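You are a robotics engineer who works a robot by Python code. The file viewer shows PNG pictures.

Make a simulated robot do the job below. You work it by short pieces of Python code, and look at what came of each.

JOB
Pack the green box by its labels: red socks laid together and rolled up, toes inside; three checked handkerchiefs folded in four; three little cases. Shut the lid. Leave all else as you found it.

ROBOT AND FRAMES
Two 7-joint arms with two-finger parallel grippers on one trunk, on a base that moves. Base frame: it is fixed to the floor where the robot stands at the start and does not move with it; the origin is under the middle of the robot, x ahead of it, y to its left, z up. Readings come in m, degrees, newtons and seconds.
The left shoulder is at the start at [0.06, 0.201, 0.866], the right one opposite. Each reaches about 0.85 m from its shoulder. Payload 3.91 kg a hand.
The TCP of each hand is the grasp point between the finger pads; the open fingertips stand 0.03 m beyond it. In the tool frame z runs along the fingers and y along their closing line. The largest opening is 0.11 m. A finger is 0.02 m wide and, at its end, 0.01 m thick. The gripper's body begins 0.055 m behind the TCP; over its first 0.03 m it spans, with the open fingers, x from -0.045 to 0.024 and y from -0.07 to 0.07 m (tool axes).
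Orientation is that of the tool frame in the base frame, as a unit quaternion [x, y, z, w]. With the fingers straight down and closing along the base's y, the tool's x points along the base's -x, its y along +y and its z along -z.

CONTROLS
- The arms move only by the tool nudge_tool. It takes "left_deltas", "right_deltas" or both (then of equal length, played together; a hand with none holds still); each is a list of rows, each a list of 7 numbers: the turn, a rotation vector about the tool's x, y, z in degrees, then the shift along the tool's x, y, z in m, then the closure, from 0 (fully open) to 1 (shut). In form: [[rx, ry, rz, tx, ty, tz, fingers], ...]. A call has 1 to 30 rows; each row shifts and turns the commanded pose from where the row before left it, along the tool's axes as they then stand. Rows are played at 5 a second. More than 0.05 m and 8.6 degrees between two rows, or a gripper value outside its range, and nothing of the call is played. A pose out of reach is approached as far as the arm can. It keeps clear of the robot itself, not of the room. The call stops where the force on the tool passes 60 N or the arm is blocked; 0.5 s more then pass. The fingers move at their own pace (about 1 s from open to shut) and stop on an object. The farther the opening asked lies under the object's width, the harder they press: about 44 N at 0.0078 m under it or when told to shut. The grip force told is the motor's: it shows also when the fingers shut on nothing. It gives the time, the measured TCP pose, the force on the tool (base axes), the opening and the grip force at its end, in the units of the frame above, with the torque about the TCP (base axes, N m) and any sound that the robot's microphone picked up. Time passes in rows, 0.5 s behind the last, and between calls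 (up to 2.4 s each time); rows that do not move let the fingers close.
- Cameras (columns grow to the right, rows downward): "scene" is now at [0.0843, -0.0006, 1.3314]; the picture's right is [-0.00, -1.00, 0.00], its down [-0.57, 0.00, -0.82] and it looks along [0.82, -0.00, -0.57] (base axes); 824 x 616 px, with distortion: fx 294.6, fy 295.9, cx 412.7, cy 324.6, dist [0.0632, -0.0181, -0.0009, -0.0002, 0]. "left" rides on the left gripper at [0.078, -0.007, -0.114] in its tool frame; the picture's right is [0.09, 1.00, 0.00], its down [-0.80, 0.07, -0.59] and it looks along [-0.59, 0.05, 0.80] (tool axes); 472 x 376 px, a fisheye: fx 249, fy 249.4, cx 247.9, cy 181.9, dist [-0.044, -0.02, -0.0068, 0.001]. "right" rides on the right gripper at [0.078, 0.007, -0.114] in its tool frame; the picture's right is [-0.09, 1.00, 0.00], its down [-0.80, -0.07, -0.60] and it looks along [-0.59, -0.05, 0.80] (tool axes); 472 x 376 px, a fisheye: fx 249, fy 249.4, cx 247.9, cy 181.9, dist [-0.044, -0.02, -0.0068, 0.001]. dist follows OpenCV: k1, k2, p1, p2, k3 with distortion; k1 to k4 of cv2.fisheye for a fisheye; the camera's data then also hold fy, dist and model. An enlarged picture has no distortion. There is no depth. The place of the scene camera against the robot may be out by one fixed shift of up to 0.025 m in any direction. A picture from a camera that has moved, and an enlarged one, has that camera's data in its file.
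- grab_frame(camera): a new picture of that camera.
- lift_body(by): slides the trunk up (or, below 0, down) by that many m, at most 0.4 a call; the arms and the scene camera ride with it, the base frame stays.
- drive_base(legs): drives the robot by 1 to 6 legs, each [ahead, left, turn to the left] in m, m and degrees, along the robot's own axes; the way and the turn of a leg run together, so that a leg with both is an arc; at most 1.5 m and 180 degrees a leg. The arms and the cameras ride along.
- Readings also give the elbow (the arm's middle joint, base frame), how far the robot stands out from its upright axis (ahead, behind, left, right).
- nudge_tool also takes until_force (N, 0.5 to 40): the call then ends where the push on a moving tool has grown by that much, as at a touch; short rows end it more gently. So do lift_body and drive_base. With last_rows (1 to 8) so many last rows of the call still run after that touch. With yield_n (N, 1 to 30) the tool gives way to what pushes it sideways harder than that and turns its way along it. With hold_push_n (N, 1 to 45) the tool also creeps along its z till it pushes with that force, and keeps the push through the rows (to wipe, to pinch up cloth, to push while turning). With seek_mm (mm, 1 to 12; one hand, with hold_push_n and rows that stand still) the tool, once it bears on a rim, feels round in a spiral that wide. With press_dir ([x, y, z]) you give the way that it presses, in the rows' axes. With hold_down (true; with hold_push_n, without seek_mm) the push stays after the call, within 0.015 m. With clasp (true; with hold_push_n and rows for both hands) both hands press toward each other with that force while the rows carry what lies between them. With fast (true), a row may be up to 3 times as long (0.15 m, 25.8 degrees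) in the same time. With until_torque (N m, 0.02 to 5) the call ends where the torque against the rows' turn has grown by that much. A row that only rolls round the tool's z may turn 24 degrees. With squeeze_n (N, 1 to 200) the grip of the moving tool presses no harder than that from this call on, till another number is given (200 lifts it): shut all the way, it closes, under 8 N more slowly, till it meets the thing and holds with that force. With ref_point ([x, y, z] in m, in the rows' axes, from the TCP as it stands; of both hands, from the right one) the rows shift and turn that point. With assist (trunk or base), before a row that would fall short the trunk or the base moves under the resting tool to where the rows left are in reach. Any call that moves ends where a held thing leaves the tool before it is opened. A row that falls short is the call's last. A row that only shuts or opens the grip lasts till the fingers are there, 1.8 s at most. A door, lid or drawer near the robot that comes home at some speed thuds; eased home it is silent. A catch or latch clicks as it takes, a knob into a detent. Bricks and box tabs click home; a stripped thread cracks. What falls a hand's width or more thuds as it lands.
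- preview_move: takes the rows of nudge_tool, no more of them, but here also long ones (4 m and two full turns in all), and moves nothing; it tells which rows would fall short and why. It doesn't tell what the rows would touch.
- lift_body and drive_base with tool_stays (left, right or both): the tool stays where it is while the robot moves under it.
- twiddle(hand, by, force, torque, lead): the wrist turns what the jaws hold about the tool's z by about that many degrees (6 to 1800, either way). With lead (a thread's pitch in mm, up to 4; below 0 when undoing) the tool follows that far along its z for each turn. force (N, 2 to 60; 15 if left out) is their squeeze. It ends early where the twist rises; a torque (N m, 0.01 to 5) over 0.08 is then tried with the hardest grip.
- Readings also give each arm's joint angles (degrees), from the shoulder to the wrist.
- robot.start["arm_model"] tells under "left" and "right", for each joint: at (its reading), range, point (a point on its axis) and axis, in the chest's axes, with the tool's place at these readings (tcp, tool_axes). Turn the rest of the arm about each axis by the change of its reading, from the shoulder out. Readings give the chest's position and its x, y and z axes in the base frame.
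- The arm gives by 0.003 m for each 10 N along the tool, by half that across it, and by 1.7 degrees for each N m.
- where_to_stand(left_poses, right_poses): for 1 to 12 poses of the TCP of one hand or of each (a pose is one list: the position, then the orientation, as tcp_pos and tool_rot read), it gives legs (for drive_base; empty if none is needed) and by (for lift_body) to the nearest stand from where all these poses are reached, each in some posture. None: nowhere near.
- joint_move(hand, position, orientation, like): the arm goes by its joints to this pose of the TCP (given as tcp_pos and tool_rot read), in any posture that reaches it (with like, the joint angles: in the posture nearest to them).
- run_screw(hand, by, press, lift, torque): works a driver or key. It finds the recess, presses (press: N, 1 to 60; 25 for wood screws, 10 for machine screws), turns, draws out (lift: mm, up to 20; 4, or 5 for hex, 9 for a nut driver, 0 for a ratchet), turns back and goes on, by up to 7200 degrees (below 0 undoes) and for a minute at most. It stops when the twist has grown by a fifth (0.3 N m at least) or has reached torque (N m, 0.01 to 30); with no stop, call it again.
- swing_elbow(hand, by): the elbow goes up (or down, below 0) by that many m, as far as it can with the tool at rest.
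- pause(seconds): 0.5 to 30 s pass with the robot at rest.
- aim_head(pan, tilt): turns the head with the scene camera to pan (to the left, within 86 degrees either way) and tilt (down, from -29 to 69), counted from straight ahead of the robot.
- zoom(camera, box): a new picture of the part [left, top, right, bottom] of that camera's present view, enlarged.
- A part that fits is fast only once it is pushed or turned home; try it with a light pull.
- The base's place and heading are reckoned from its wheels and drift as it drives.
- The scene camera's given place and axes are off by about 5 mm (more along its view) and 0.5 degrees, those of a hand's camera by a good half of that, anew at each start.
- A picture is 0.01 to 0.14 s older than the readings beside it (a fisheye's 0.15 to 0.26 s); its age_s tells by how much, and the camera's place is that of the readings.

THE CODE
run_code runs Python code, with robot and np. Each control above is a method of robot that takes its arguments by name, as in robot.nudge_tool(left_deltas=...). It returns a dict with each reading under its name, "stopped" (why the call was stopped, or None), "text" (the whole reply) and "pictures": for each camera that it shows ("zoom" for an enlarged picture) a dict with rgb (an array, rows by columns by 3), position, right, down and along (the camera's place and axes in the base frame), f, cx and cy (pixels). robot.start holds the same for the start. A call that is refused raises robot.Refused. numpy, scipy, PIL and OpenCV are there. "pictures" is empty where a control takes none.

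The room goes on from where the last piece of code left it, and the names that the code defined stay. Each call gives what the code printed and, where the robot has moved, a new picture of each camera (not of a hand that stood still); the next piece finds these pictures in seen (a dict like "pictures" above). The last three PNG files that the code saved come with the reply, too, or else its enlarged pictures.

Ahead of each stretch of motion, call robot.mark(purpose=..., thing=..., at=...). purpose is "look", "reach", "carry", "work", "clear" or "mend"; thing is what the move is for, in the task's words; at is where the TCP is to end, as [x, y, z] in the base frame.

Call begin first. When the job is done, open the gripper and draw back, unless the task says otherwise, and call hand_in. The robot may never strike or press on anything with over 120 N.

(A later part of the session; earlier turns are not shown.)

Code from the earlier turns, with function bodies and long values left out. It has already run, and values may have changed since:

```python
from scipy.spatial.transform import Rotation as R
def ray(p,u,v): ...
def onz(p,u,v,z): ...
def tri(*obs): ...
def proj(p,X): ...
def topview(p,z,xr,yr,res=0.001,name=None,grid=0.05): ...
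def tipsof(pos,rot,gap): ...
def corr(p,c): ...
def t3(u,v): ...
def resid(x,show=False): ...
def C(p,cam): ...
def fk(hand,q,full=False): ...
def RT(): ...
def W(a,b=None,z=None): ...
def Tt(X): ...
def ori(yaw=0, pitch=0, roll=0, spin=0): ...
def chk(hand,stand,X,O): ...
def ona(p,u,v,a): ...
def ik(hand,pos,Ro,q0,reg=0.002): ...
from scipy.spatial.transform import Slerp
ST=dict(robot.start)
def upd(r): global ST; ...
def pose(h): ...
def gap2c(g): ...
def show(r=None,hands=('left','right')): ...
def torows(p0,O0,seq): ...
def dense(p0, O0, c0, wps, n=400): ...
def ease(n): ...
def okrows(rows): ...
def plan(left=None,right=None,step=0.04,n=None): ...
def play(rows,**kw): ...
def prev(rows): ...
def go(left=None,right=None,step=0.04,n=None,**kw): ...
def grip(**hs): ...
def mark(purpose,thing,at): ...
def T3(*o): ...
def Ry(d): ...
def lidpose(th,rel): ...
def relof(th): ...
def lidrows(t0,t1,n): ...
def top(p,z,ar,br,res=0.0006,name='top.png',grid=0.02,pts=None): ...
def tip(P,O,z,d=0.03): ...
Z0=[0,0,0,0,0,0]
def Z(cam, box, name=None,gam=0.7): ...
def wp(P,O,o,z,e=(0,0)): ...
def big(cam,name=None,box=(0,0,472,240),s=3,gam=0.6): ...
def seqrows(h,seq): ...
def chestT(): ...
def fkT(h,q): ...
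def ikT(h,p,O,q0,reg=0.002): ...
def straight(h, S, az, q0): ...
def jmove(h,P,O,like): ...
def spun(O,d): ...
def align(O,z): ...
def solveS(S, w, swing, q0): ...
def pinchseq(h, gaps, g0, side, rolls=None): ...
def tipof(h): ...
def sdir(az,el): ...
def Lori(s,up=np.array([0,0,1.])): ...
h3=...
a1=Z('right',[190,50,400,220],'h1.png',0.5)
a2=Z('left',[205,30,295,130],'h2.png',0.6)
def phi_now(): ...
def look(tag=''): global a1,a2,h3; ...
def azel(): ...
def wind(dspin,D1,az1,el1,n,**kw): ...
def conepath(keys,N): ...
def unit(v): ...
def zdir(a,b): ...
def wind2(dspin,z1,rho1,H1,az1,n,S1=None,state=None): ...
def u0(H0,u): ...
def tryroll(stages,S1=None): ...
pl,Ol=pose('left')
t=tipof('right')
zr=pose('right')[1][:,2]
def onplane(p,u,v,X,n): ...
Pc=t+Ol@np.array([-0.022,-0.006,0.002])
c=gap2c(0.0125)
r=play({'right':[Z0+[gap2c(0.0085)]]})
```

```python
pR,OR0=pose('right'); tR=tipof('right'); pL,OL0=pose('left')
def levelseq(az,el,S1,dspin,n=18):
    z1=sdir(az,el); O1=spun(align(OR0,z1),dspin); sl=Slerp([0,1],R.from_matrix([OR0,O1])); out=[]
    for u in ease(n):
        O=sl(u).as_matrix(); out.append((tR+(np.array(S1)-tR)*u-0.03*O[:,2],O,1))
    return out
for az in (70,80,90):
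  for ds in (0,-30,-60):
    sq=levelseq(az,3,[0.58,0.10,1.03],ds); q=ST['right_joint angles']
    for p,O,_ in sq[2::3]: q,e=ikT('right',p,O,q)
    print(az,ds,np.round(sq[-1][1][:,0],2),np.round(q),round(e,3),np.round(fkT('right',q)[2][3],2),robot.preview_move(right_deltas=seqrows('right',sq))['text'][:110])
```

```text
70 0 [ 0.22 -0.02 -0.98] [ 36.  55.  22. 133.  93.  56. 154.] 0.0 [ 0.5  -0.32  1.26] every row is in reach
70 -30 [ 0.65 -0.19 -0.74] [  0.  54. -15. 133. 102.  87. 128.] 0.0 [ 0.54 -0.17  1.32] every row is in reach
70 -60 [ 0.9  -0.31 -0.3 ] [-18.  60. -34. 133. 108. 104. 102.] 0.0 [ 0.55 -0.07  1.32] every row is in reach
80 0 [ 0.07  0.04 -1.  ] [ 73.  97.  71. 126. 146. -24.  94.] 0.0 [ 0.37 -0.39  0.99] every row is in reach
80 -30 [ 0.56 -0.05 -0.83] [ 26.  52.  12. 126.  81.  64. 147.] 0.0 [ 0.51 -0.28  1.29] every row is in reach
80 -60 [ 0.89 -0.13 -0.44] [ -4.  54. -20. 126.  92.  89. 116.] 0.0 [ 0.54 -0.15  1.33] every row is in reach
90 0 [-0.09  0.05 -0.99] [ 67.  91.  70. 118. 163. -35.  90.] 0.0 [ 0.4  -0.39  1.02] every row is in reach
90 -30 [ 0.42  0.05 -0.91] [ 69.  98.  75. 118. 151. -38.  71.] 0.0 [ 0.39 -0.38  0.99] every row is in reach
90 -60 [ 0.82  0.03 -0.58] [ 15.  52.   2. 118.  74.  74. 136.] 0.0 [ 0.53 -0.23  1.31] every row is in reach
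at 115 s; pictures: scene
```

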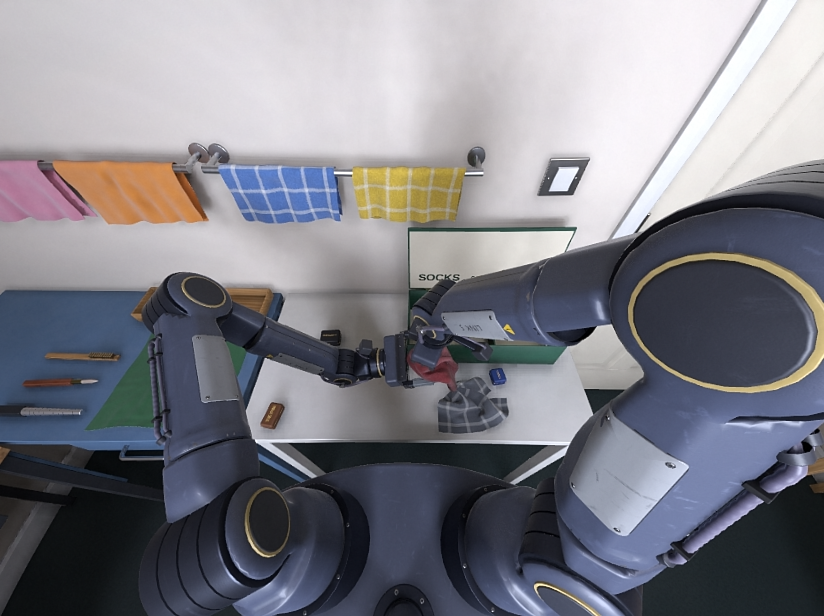

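```python
sq=levelseq(84,4,[0.58,0.10,1.03],0,20)
OL1=Lori(sdir(92,0)); pL1=np.array([0.585,0.27,1.01]); sl=Slerp([0,1],R.from_matrix([OL0,OL1]))
sL=[(pL+(pL1-pL)*np.array([u,u**1.2,u]),sl(u).as_matrix(),0.1) for u in ease(20)]
rows={'right':seqrows('right',sq),'left':seqrows('left',sL)}
pv=robot.preview_move(left_deltas=rows['left'],right_deltas=rows['right'])['text']; print(pv,okrows(rows['right']))
if 'every row' in pv:
    mark('mend','rolled socks',sq[-1][0])
    grip(right=1,squeeze_n=18)
    r=play(rows)
    def look2():
        global a1,a2,h3
        a1=big('right','h1.png',box=(60,0,420,240),s=2); a2=big('left','h2.png',box=(60,0,420,240),s=2)
        c=proj(C(robot.grab_frame(camera='scene')['pictures']['scene'],'scene'),W(tipof('right')))[0]
        h3=Z('scene',[int(c[0]-70),int(c[1]-45),int(c[0]+60),int(c[1]+55)],'h3.png')
    look2()
```

```text
every row is in reach True
right p [0.5921 0.0581 1.0298] z [ 0.27  0.04 -0.96] y [-0.9   0.37 -0.24] F [ 0.5 -0.1  0.2] gap 0.0055 gf 16.6 q [-56.  30. -28. 121. 160. -29. 158.]
  | right joints allow a turn about the tool's z of: [10.0, -360.0]
right p [0.5761 0.0708 1.0277] z [0.11 0.99 0.07] y [-0.99  0.11 -0.01] F [-0.4  1.6  0.7] gap 0.0055 gf 16.3 q [ 74. 102.  75. 123. 141. -32. 101.]
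left p [0.5852 0.2693 1.0102] z [ 0.04 -1.    0.  ] y [-1.   -0.04  0.  ] F [-0.2 -0.3 -0.6] gap 0.0991 gf 0.0 q [ 36.  48.   4. 109.  53.  81.  21.]
  | left joints allow a turn about the tool's z of: [280.0, -160.0] | right joints allow a turn about the tool's z of: [90.0, -290.0]
at 121 s; pictures: scene, right, left, h1.png, h2.png, h3.png
```

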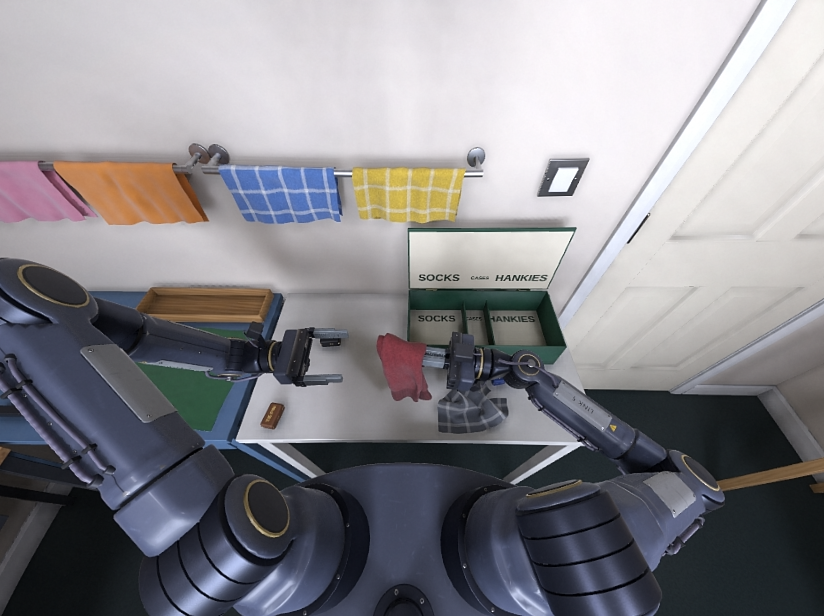

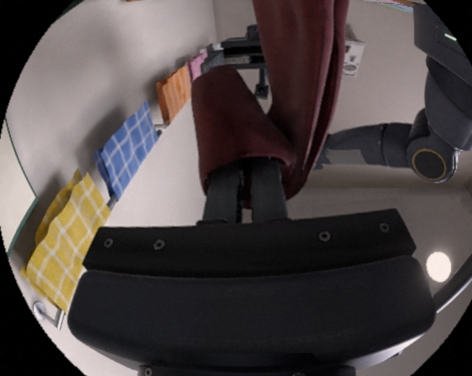

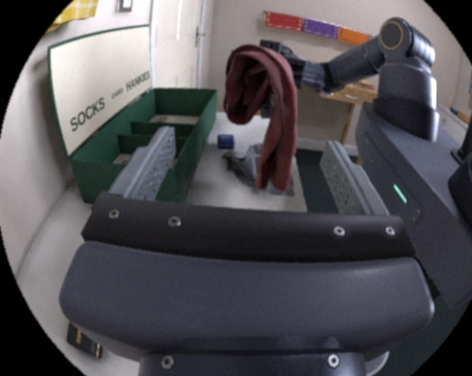

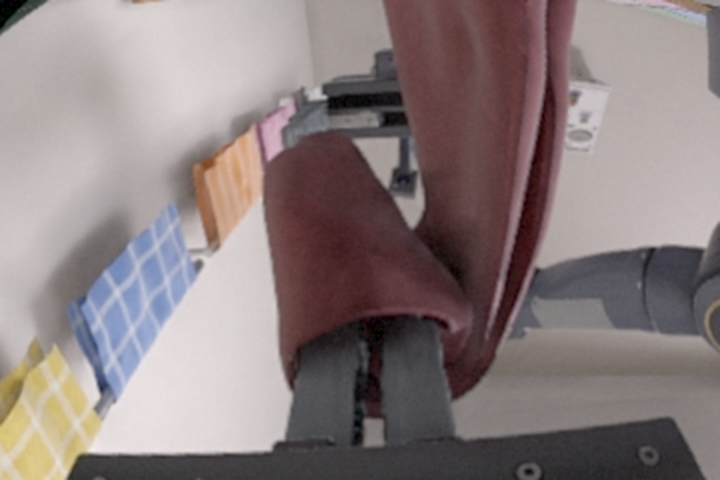

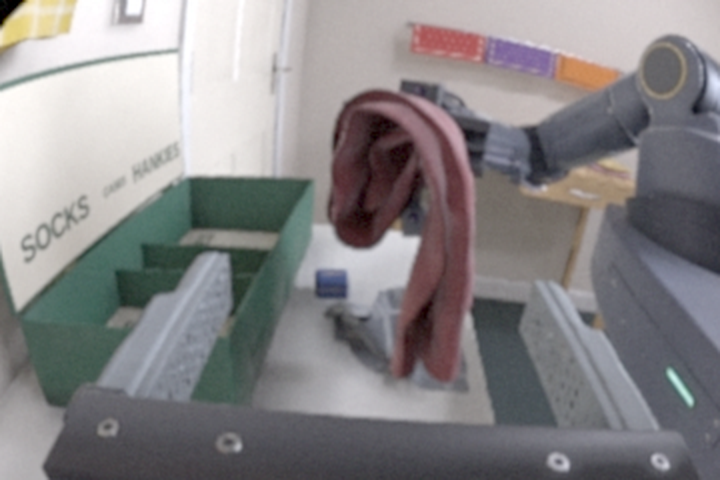

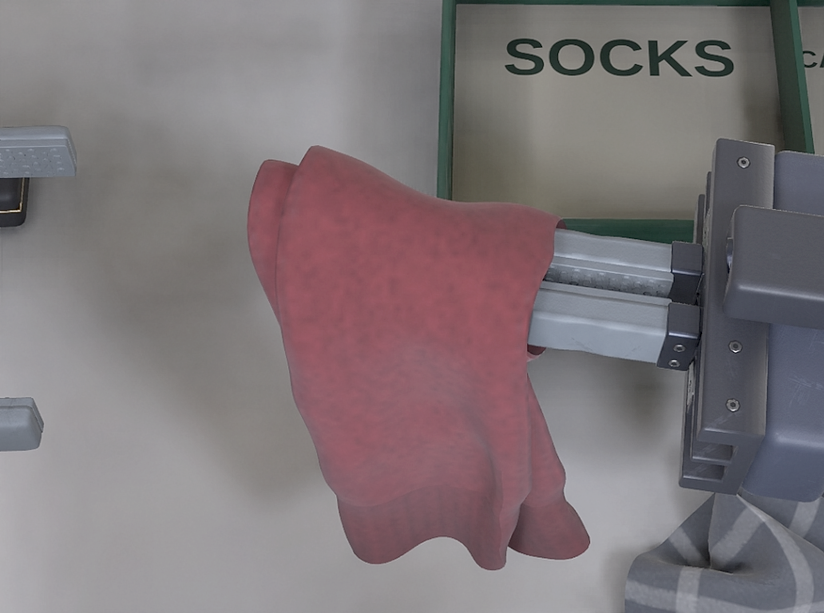

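```python
a2=Z('left',[190,30,330,200],'h2.png',0.6)
pR,ORh=pose('right'); t=tipof('right'); zr=ORh[:,2]; print(t,zr)
ex=unit(np.cross(zr,[0,0,1.])); up=np.cross(ex,zr); Fh=np.stack([ex,zr,up],1); print(Fh)
aL=C(seen['left'],'left')
for nme,uv,d in [('top',(380,92),.05),('far',(330,170),.055),('loop',(360,247),.055),('near',(472,180),.04),('nearin',(422,200),.04),('end1',(400,378),.03),('end2',(450,382),.03)]:
    X=onplane(aL,uv[0]/2+60,uv[1]/2,t+d*zr,zr); print(nme,Fh.T@(X-t))
for nme,uv,dz in [('edge top',(540,280),0.018),('open far',(315,147),0.0),('open far2',(262,162),-0.02),('open near',(292,380),0.0)]:
    X=onplane(h3,*uv,t+dz*up,up); print(nme,Fh.T@(X-t))
for nme,uv,da in [('cuffL',(362,562),-0.03),('cuffR',(492,568),-0.035),('cuffR2',(588,545),-0.02)]:
    X=onplane(h3,*uv,t+da*ex,ex); print(nme,Fh.T@(X-t))
```

```text
[0.5793 0.1006 1.0298] [0.1062 0.9918 0.0709]
[[ 0.9943  0.1062 -0.0075]
 [-0.1064  0.9918 -0.0705]
 [ 0.      0.0709  0.9975]]
top [0.0106 0.05   0.035 ]
far [ 0.0296  0.055  -0.005 ]
loop [ 0.012   0.055  -0.0419]
near [-0.0373  0.04   -0.0033]
nearin [-0.0144  0.04   -0.0176]
end1 [-0.0159  0.03   -0.1298]
end2 [-0.0464  0.03   -0.127 ]
edge top [-0.0056 -0.0304  0.018 ]
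open far [ 0.0457  0.0532 -0.    ]
open far2 [ 0.0492  0.0733 -0.02  ]
open near [-0.0451  0.045  -0.    ]
cuffL [-0.03    0.0208 -0.1886]
cuffR [-0.035  -0.0319 -0.162 ]
cuffR2 [-0.02   -0.0692 -0.1614]
at 121 s; pictures: h2.png
```

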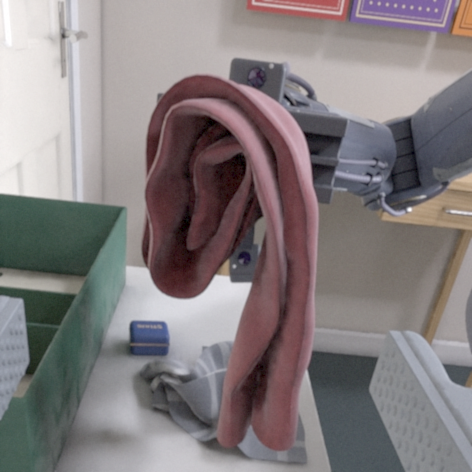

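```python
for o in [((a2,280,450),(h3,362,562)),((a2,228,448),(h3,362,562)),((a2,275,450),(h3,492,568)),((a2,228,448),(h3,588,545)),((a2,180,297),(h3,262,162))]:
    X,e=T3(*o); print(Fh.T@(X-t),e)
def Lat(x,b,z,rot):
    O=spun(Lori(zr,up),rot); return t+Fh@np.array([x,b,z])-0.03*O[:,2],O
print(Lori(zr,up))
def wrapseq(x0,z0,b0,b1,rot0,rot1,r=0.027,thmax=205,uns=100,n=28):
    l0=np.sqrt(x0**2+z0**2-r*r); th0=np.arctan2(-z0,-x0)-np.arctan2(l0,r); sL=[];sR=[]
    for u in ease(n):
        th=th0+np.radians(thmax)*u; l=l0-r*(th-th0); w=np.radians(uns)*u**1.5
        P=np.array([-r*np.cos(th+w),-r*np.sin(th+w)])+l*np.array([np.sin(th+w),-np.cos(th+w)])
        rho=np.linalg.norm(P); P*=max(rho,0.043)/rho
        p,O=Lat(P[0],b0+(b1-b0)*min(1,u*1.5),P[1],rot0+(rot1-rot0)*u); sL.append((p,O,1)); sR.append((pR,spun(ORh,-np.degrees(w)),1))
    return sL,sR
sL,sR=wrapseq(-0.03,-0.118,-0.012,0.005,-25,150)
for s_ in sL[::4]+[sL[-1]]: print(np.round(Fh.T@(s_[0]+0.03*s_[1][:,2]-t),3),end=' ')
pre=[(*Lat(-0.03,0.06,-0.118,-25),0.3),(*Lat(-0.03,-0.012,-0.118,-25),0.3)]
print(robot.preview_move(left_deltas=seqrows('left',pre+sL),right_deltas=seqrows('right',[(pR,ORh,1)]*2+sR))['text'])
q=ST['left_joint angles']
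for p,O,_ in pre+sL[3::6]+[sL[-1]]:
    q,e=ikT('left',p,O,q); print(np.round(q),round(e,4),fkT('left',q)[2][[3,5]].round(2).tolist())
```

```text
[-0.0476  0.018  -0.1365] [0.0023, 0.0023]
[-0.0302  0.0161 -0.1478] [0.0148, 0.0148]
[-0.041  -0.0299 -0.1634] [0.0064, 0.0064]
[-0.0111 -0.0708 -0.1957] [0.0051, 0.0051]
[ 0.0273  0.0738 -0.0249] [0.0211, 0.0211]
[[-0.0075 -0.9943 -0.1062]
 [-0.0705  0.1064 -0.9918]
 [ 0.9975 -0.     -0.0709]]
[-0.022 -0.012 -0.118] [ 0.045 -0.008 -0.096] [ 0.083 -0.004 -0.039] [ 0.075 -0.     0.023] [0.032 0.004 0.056] [-0.012  0.005  0.051] [-0.035  0.005  0.026] [-0.041  0.005  0.013] every row is in reach
[ 26.  64.  -1. 106.  53.  73.  36.] 0.0 [[0.53, 0.48, 1.23], [0.58, 0.4, 0.93]]
[ 21.  68.   4. 110.  61.  64.  32.] 0.0 [[0.55, 0.45, 1.21], [0.57, 0.33, 0.93]]
[ 20.  68.   8. 100.  58.  65.  21.] 0.0 [[0.56, 0.45, 1.22], [0.63, 0.33, 0.94]]
[20. 60. 17. 95. 54. 65. -2.] 0.0 [[0.54, 0.46, 1.26], [0.69, 0.32, 1.02]]
[ 27.  48.  28. 107.  53.  60. -36.] 0.0 [[0.49, 0.49, 1.31], [0.65, 0.33, 1.1]]
[ 39.  47.  39. 120.  48.  52. -78.] 0.0 [[0.45, 0.53, 1.3], [0.59, 0.34, 1.09]]
[  48.   56.   44.  123.   38.   45. -110.] 0.0 [[0.45, 0.56, 1.24], [0.56, 0.34, 1.06]]
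[  48.   56.   44.  123.   38.   45. -110.] 0.0 [[0.45, 0.56, 1.24], [0.56, 0.34, 1.06]]
at 121 s; pictures: scene
```

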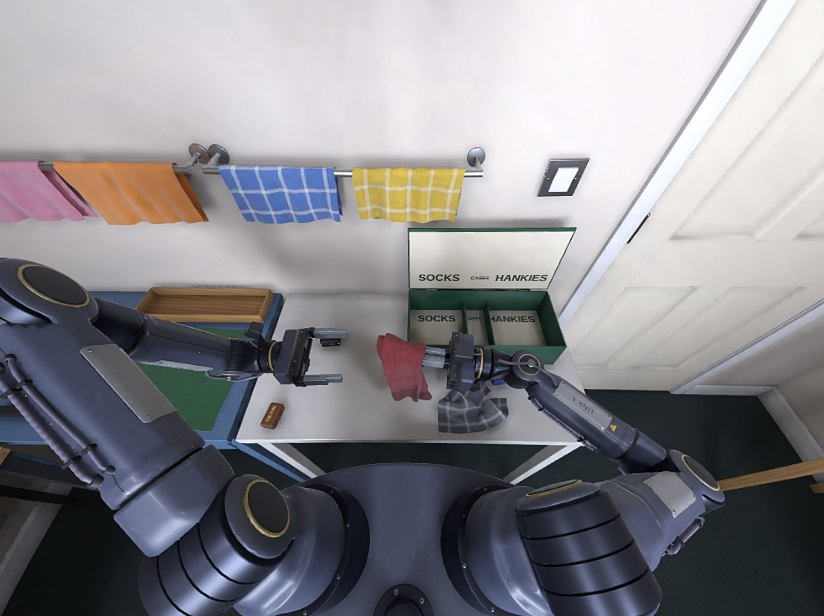

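```python
c=gap2c(0.075)
pg,Og=Lat(-0.03,-0.04,-0.128,-8)
mark('reach','sock cuffs',pg)
go(left=[(*Lat(-0.03,0.06,-0.12,-8),c),(pg,Og,c)],step=0.03)
a2=Z('left',[150,20,350,220],'h0.png',0.6)
grip(left=1,squeeze_n=15)
look2()
```

```text
left p [0.5476 0.1023 0.9018] z [-0.11 -0.99 -0.07] y [-0.99  0.1   0.14] F [-0.3 -0.2 -0.8] gap 0.0753 gf 0.0 q [ 22.  72.   9. 109.  62.  58.  13.]
  | left joints allow a turn about the tool's z of: [280.0, -160.0]
left p [0.5477 0.1027 0.9017] z [-0.11 -0.99 -0.07] y [-0.98  0.1   0.14] F [-0.2  0.  -0.7] gap 0.0043 gf 15.0 q [ 22.  72.   9. 109.  62.  58.  14.]
  | left joints allow a turn about the tool's z of: [280.0, -160.0]
at 128 s; pictures: scene, left, h1.png, h2.png, h3.png
```

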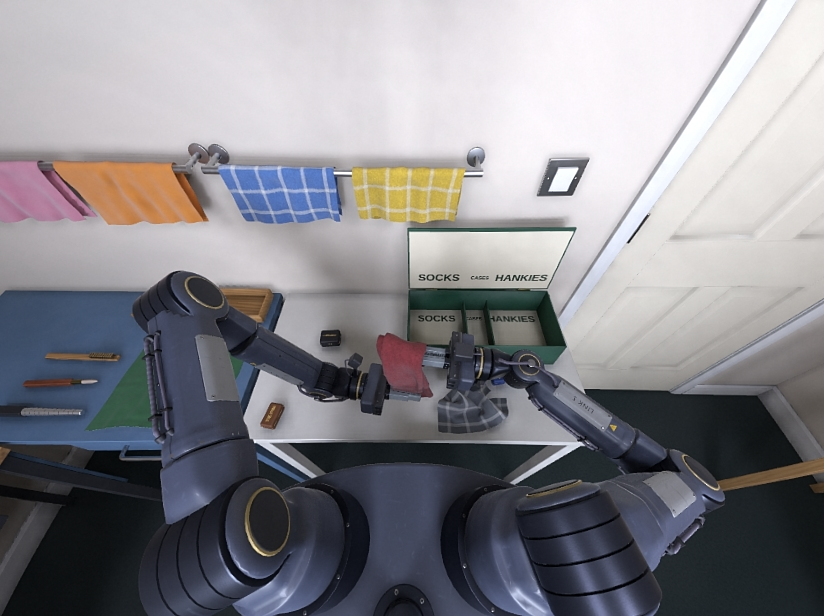

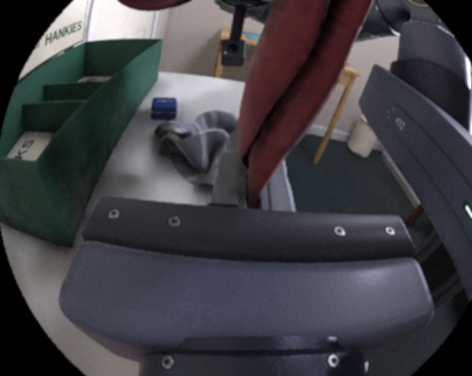

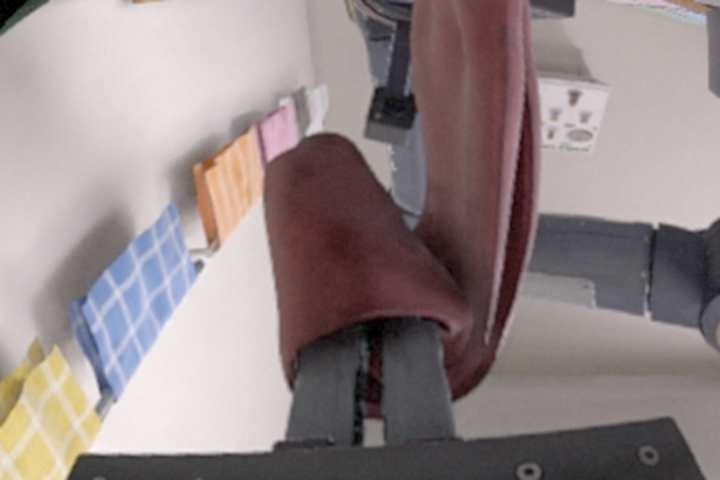

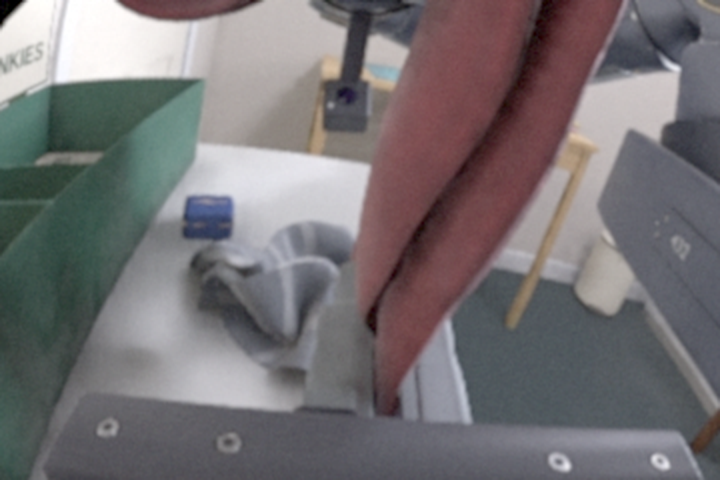

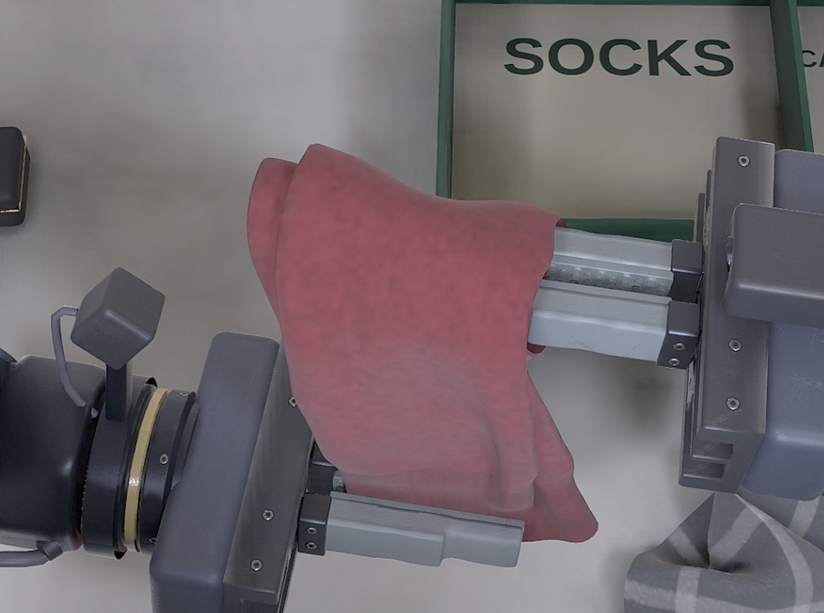

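```python
def wrapseq(x0,z0,b0,b1,rot0,rot1,r=0.027,thmax=205,uns=100,us=None):
    l0=np.sqrt(x0**2+z0**2-r*r); th0=np.arctan2(-z0,-x0)-np.arctan2(l0,r); sL=[];sR=[]
    for u in us:
        th=th0+np.radians(thmax)*u; l=l0-r*(th-th0); w=np.radians(uns)*u**2
        P=np.array([-r*np.cos(th+w),-r*np.sin(th+w)])+l*np.array([np.sin(th+w),-np.cos(th+w)])
        rho=np.linalg.norm(P); P*=max(rho,0.045)/rho
        p,O=Lat(P[0],b0+(b1-b0)*min(1,u*2.5),P[1],rot0+(rot1-rot0)*u); sL.append((p,O,1)); sR.append((pR,spun(ORh,-np.degrees(w)),1))
    return sL,sR
WA=(-0.03,-0.128,-0.04,-0.014,-8,175)
sL,sR=wrapseq(*WA,us=0.6*ease(17))
rows={'left':seqrows('left',sL),'right':seqrows('right',sR)}; print(okrows(rows['left']),okrows(rows['right']))
pv=robot.preview_move(left_deltas=rows['left'],right_deltas=rows['right'])['text']; print(pv)
if 'every row' in pv:
    mark('work','red socks',sL[-1][0]); r=play(rows); look2(); print(Fh.T@(tipof('left')-t))
```

```text
True True
every row is in reach
left p [0.6321 0.1074 1.0854] z [-0.1  -0.99 -0.07] y [ 0.21  0.05 -0.98] F [-0.3 -0.5 -2.1] gap 0.0047 gf 15.1 q [ 29.  51.  35. 106.  50.  55. -57.]
right p [0.5765 0.0708 1.0279] z [0.1  0.99 0.07] y [-0.8   0.12 -0.59] F [0.1 1.3 1.9] gap 0.0055 gf 16.1 q [ 75. 108.  79. 122. 131. -37.  74.]
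  | left joints allow a turn about the tool's z of: [200.0, -240.0] | right joints allow a turn about the tool's z of: [120.0, -250.0]
[ 0.052  -0.0137  0.0546]
at 132 s; pictures: scene, right, left, h1.png, h2.png, h3.png
```

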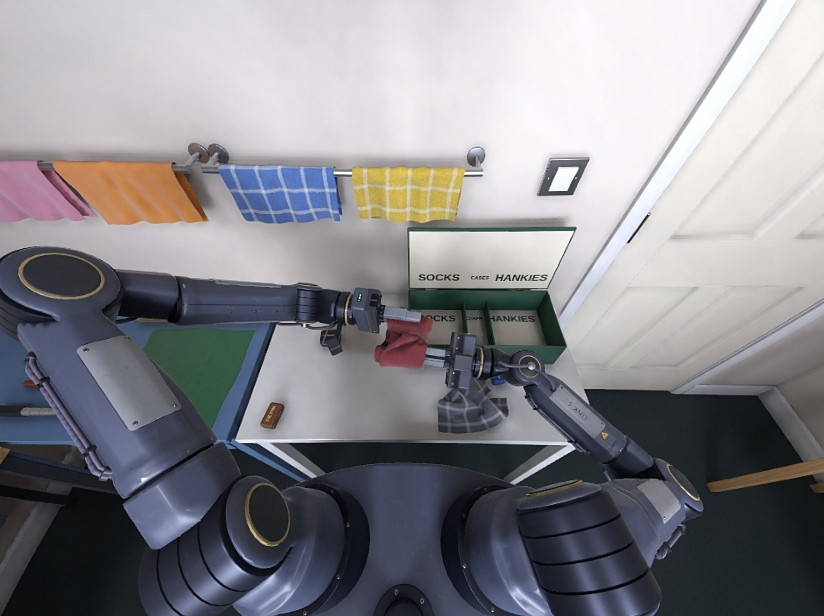

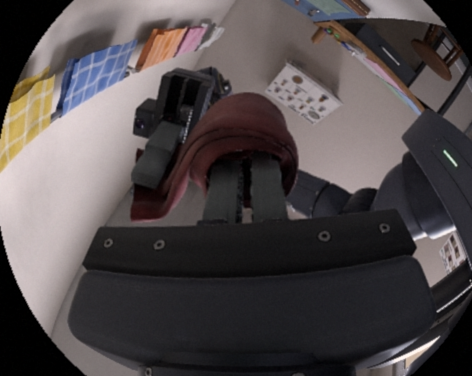

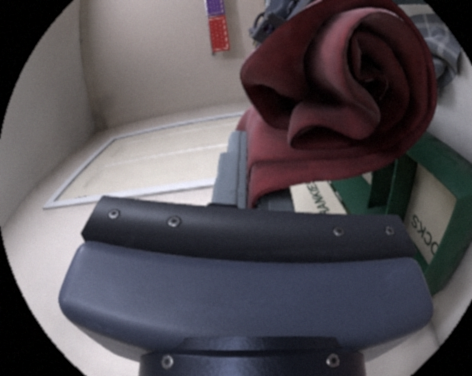

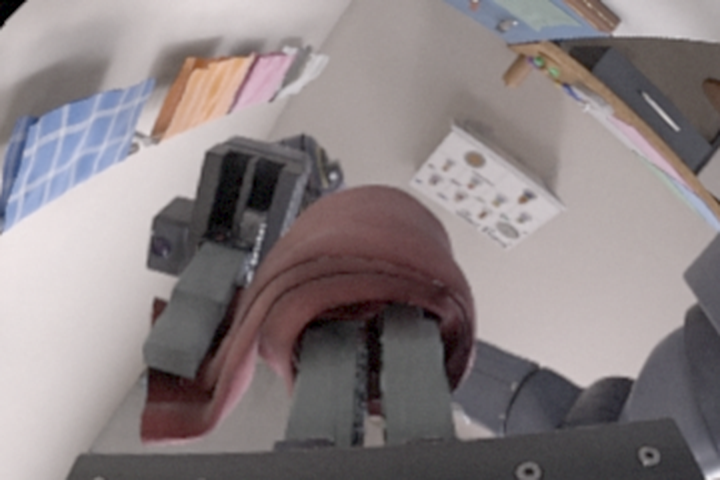

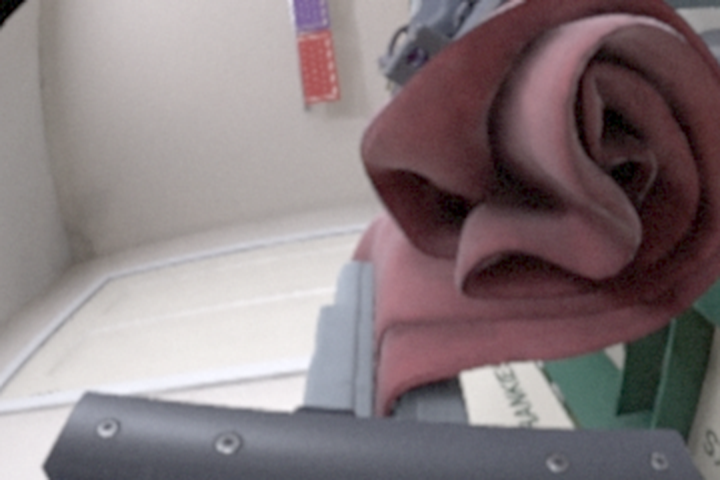

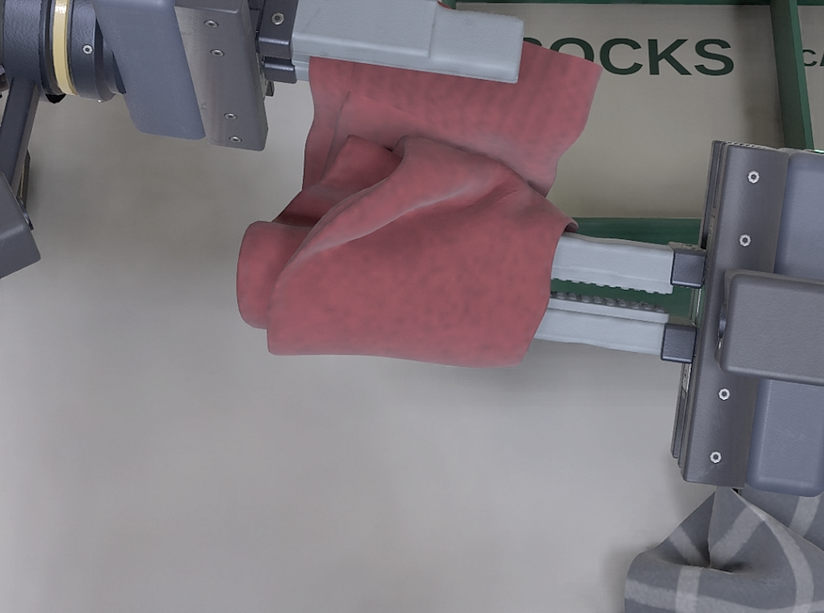

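```python
us=0.6+0.4*ease(17); sL,sR=wrapseq(*WA,us=us)
sL=[(*Lat(*(Fh.T@(p+0.03*O[:,2]-t)),102+112*(u-0.6)/0.4),1) for (p,O,_),u in zip(sL,us)]
rows={'left':seqrows('left',sL),'right':seqrows('right',sR)}; print(okrows(rows['left']),okrows(rows['right']))
pv=robot.preview_move(left_deltas=rows['left'],right_deltas=rows['right'])['text']; print(pv)
if 'every row' in pv and okrows(rows['left']) and okrows(rows['right']):
    mark('work','red socks',sL[-1][0]); r=play(rows); look2(); print(Fh.T@(tipof('left')-t))
```

```text
True True
every row is in reach
left p [0.5359 0.1215 1.0376] z [-0.11 -0.99 -0.07] y [ 0.82 -0.13  0.56] F [ 0.1 -0.3  5. ] gap 0.0047 gf 14.9 q [  57.   70.   58.  124.   14.   34. -154.]
right p [0.5763 0.0711 1.0268] z [0.11 0.99 0.06] y [ 0.19  0.04 -0.98] F [-0.7  1.1 -5. ] gap 0.0051 gf 15.3 q [ 75. 107.  78. 123. 132. -36.   9.]
  | left joints allow a turn about the tool's z of: [80.0, -360.0] | right joints allow a turn about the tool's z of: [190.0, -190.0]
[-0.0454 -0.0133  0.0068]
at 139 s; pictures: scene, right, left, h1.png, h2.png, h3.png
```

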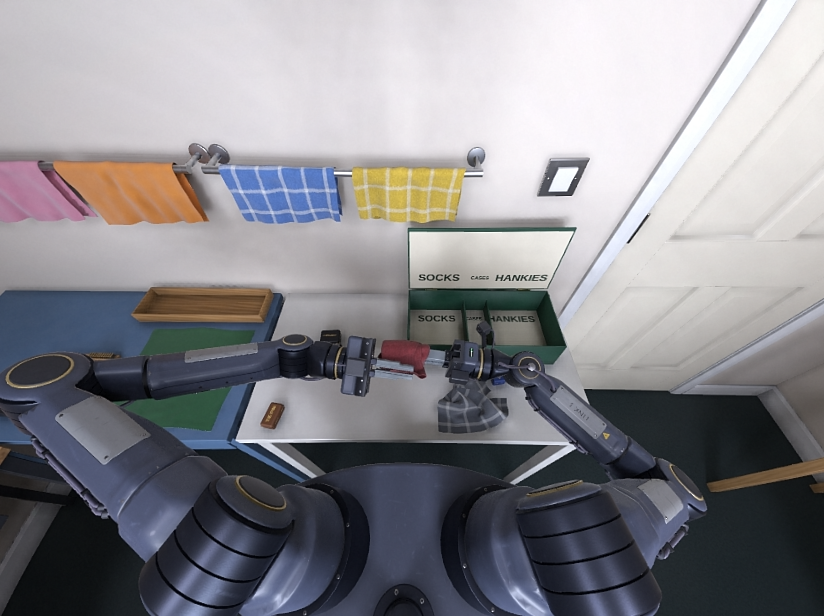

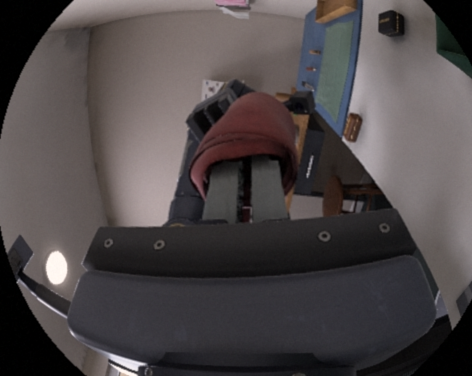

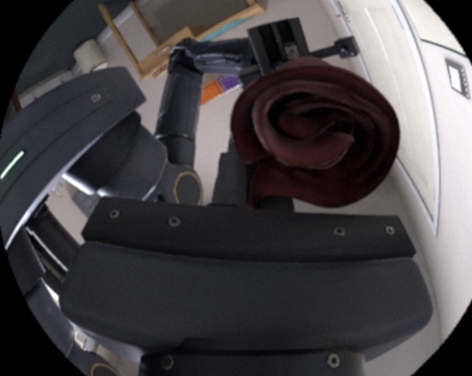

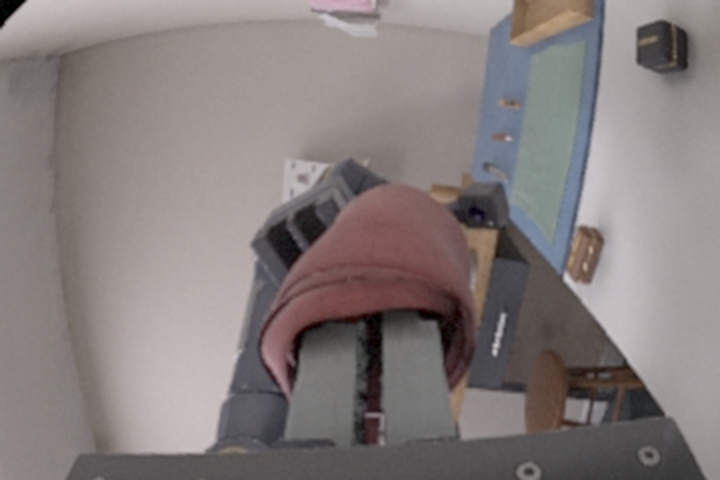

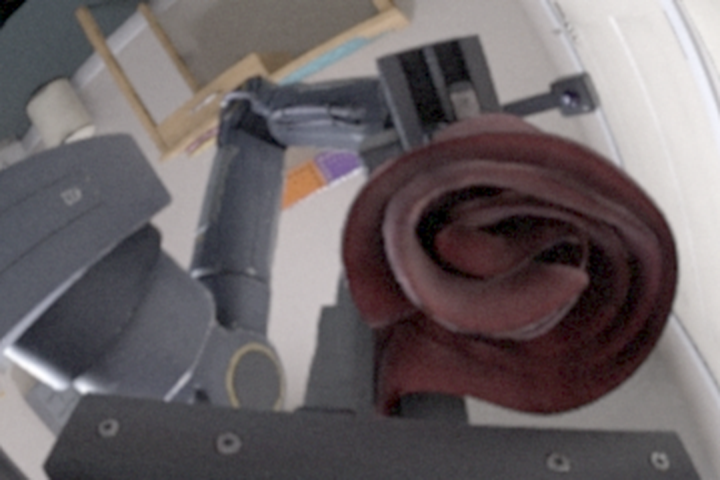

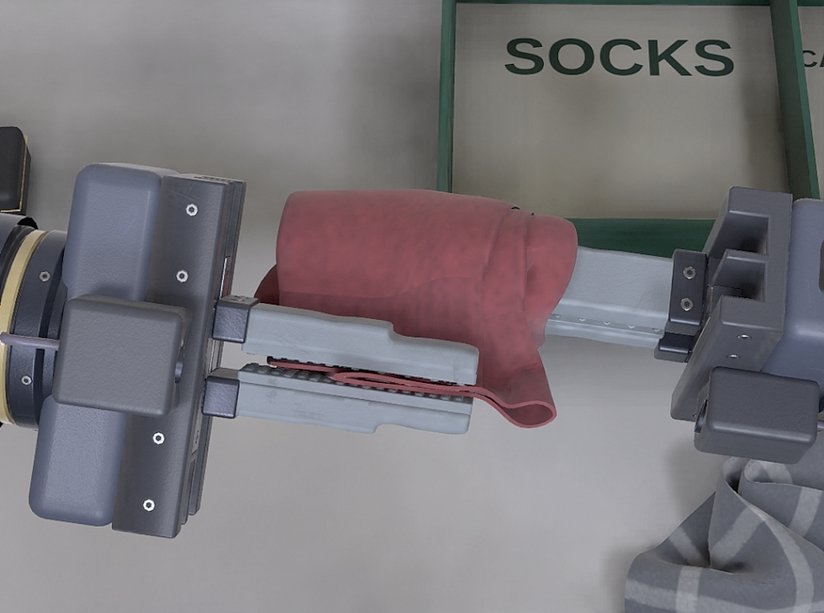

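```python
c=gap2c(0.018)
mark('work','red socks',Lat(-0.056,-0.012,-0.04,214)[0])
seq=[(*Lat(-0.047,-0.013,0.008,214),c)]*3+[(*Lat(x,b,z,ro),c) for x,b,z,ro in [(-0.052,-0.013,0.002,213),(-0.055,-0.013,-0.008,211),(-0.056,-0.013,-0.020,208),(-0.056,-0.012,-0.032,205),(-0.058,-0.008,-0.042,202),(-0.060,0.0,-0.047,200)]]
r=play({'left':seqrows('left',seq)}); look2()
```

```text
left p [0.5241 0.1409 0.9843] z [-0.1  -0.99 -0.08] y [ 0.93 -0.12  0.34] F [-0.2 -0.3 -0.6] gap 0.0183 gf 0.1 q [  60.   73.   50.  123.   11.   36. -146.]
  | left joints allow a turn about the tool's z of: [90.0, -360.0]
at 142 s; pictures: scene, left, h1.png, h2.png, h3.png
```

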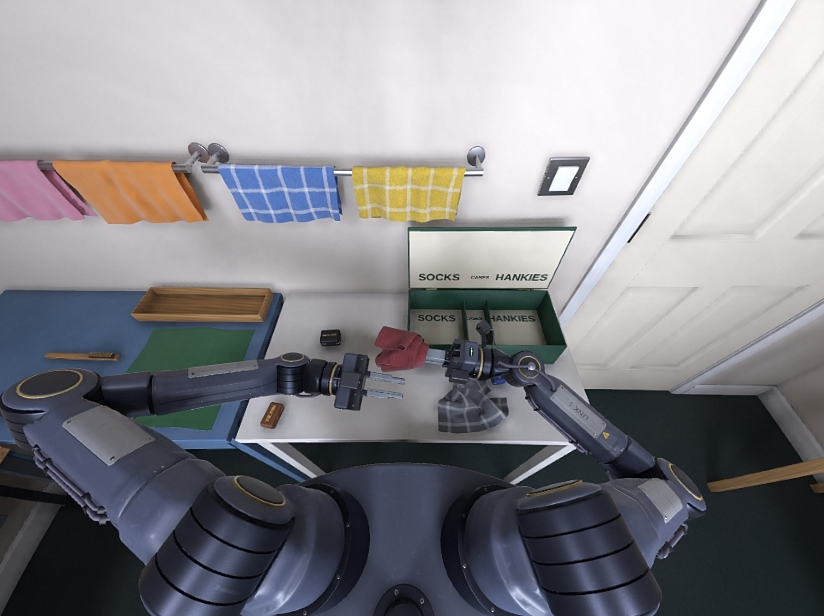

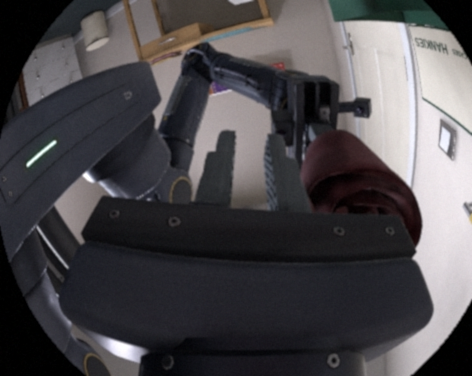

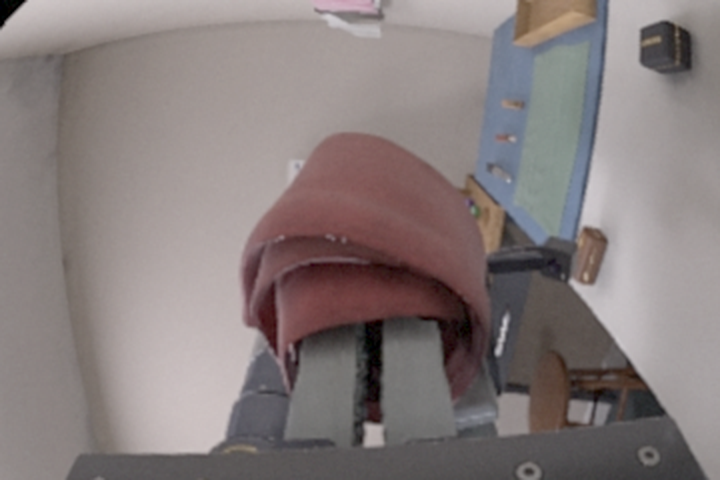

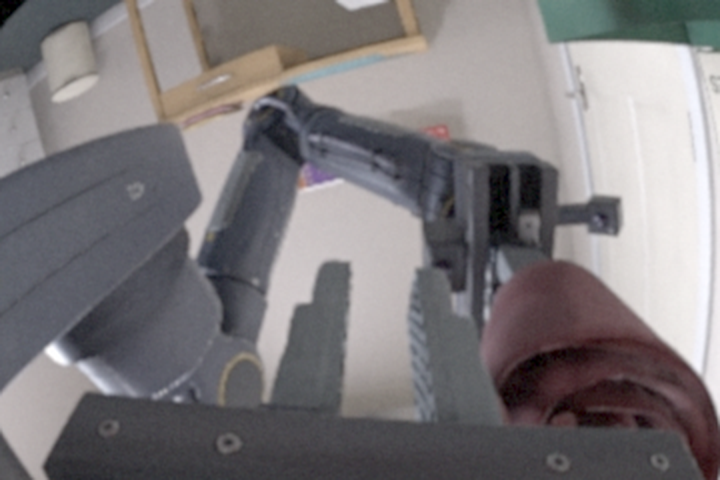

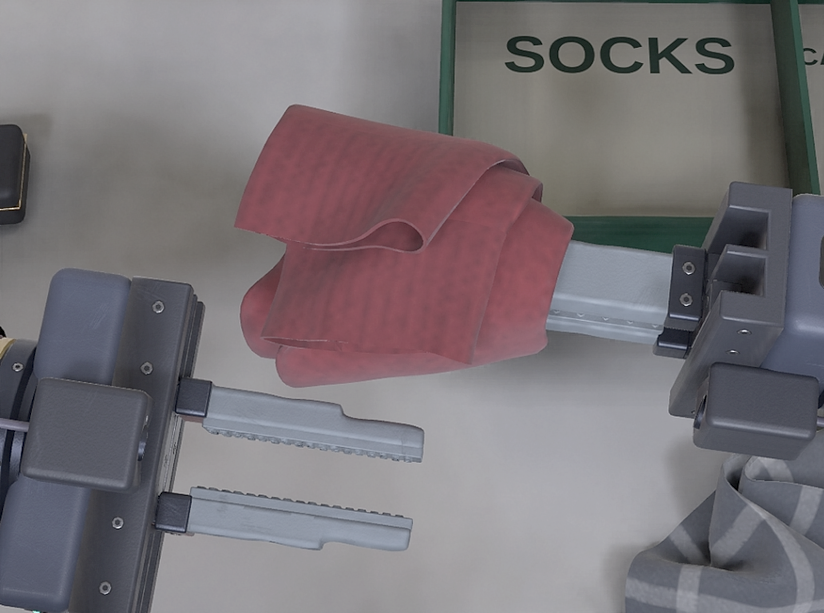

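```python
OLv=ori(-96)
def Lv(x,b,z,O): return t+Fh@np.array([x,b,z])-0.03*O[:,2],O
pl,Ol=pose('left'); sl=Slerp([0,1],R.from_matrix([Ol,OLv]))
Om=lambda u: sl(u).as_matrix()
c=gap2c(0.018)
rows=plan(left=[(*Lv(-0.06,0.07,-0.035,Om(0.15)),c),(*Lv(-0.04,0.11,0.02,Om(0.45)),0.5),(*Lv(-0.01,0.08,0.08,Om(0.8)),0),(*Lv(0.003,0.032,0.075,OLv),0)],
          right=[(pR,spun(ORh,-165),1)],n=16)
pv=robot.preview_move(left_deltas=rows['left'],right_deltas=rows['right'])['text']; print(pv)
if 'every row' in pv:
    mark('reach','rolled socks',Lv(0.003,0.028,-0.04,OLv)[0]); r=play(rows); look2()
```

```text
every row is in reach
left p [0.5848 0.1266 1.1366] z [-0.01  0.   -1.  ] y [ 0.99 -0.11 -0.01] F [ 0.1 -0.   0.6] gap 0.1076 gf 0.0 q [ -5.  30.  43. 100. -35.  77. -36.]
right p [0.5759 0.0706 1.0274] z [0.1  0.99 0.07] y [ 0.96 -0.08 -0.25] F [0.1 1.4 0.5] gap 0.0051 gf 15.3 q [ 75. 108.  78. 123. 132. -37. -56.]
  | left joints allow a turn about the tool's z of: [160.0, -230.0] | right joints allow a turn about the tool's z of: [250.0, -120.0]
at 146 s; pictures: scene, right, left, h1.png, h2.png, h3.png
```

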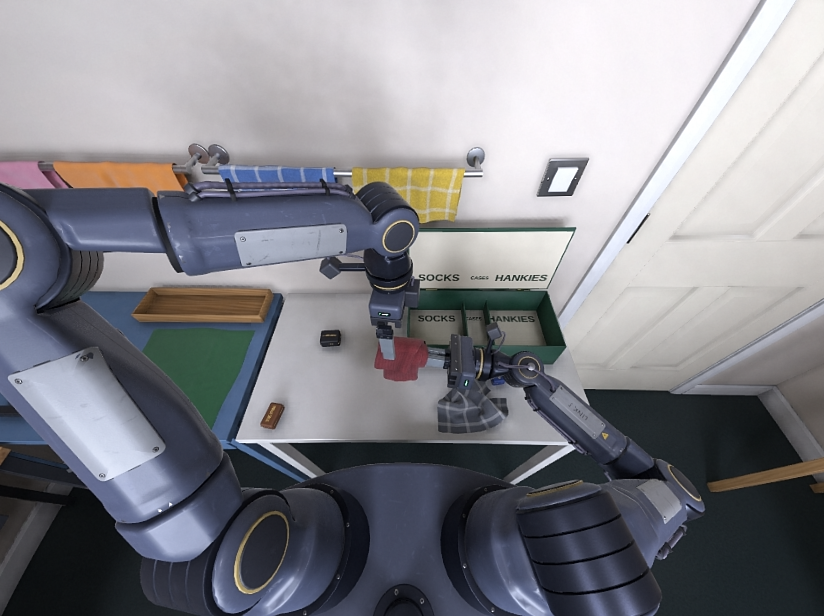

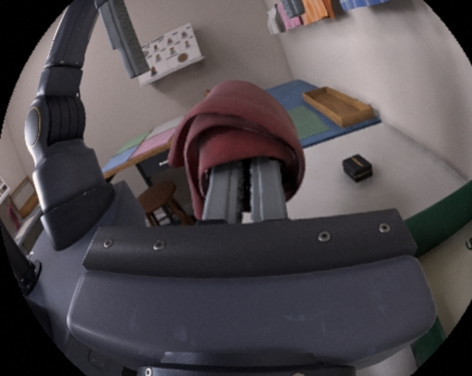

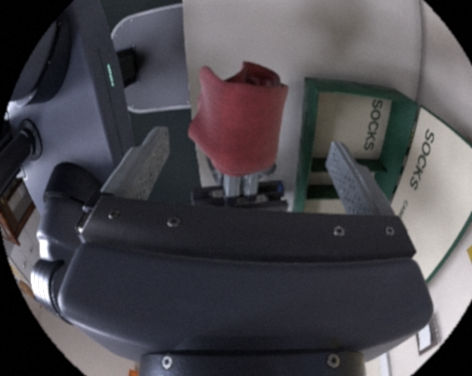

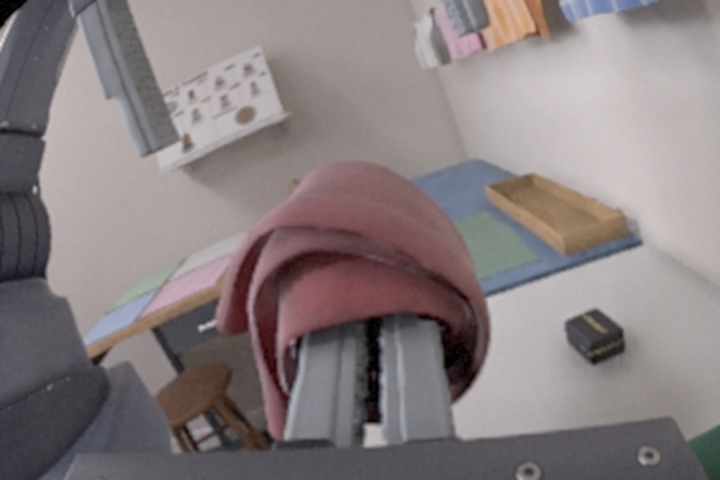

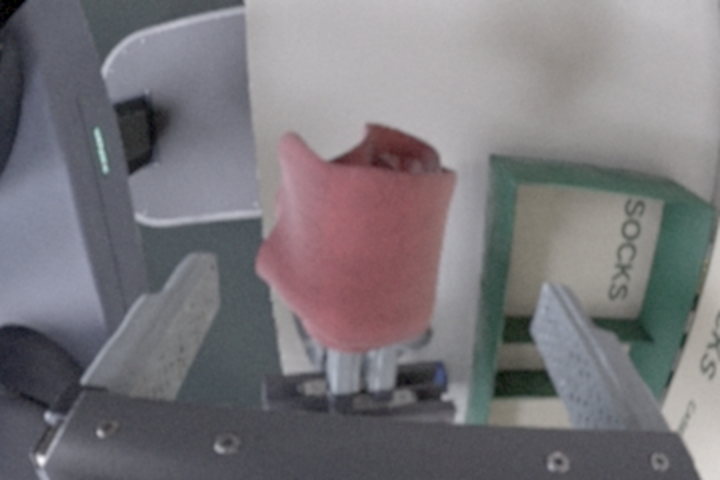

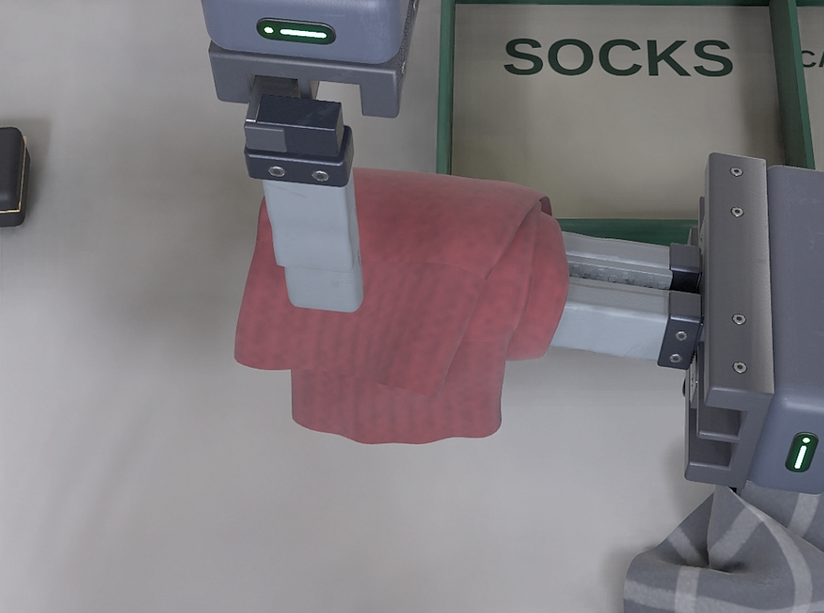

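```python
go(left=[(*Lv(-0.004,0.024,0.03,OLv),0),(*Lv(-0.004,0.023,-0.04,OLv),0)],step=0.03)
go(left=[(*Lv(-0.001,0.023,-0.04,OLv),1)],n=1,squeeze_n=18)
r=upd(robot.pause(seconds=1.0)); show(r); look2()
```

```text
left p [0.5778 0.1266 1.021 ] z [ 0.  0. -1.] y [ 0.99 -0.1   0.  ] F [ 0.1 -0.   0.2] gap 0.1076 gf 0.1 q [ -6.  39.  35. 111. -45.  59. -28.]
  | left joints allow a turn about the tool's z of: [160.0, -290.0]
left p [0.5817 0.1262 1.0218] z [-0. -0. -1.] y [ 0.99 -0.1  -0.  ] F [0.  0.2 0. ] gap 0.0917 gf 0.1 q [ -5.  40.  35. 110. -45.  59. -29.]
  | left joints allow a turn about the tool's z of: [160.0, -290.0]
left p [0.5816 0.1258 1.0222] z [-0. -0. -1.] y [ 0.99 -0.1  -0.  ] F [-0.3 -0.2  0.1] gap 0.0679 gf 0.0 q [ -5.  39.  35. 110. -45.  59. -29.]
right p [0.5761 0.0705 1.0273] z [0.1  0.99 0.07] y [ 0.96 -0.08 -0.25] F [0.  1.2 0.4] gap 0.0051 gf 15.4 q [ 75. 108.  78. 123. 132. -37. -56.]
at 150 s; pictures: scene, left, h1.png, h2.png, h3.png
```

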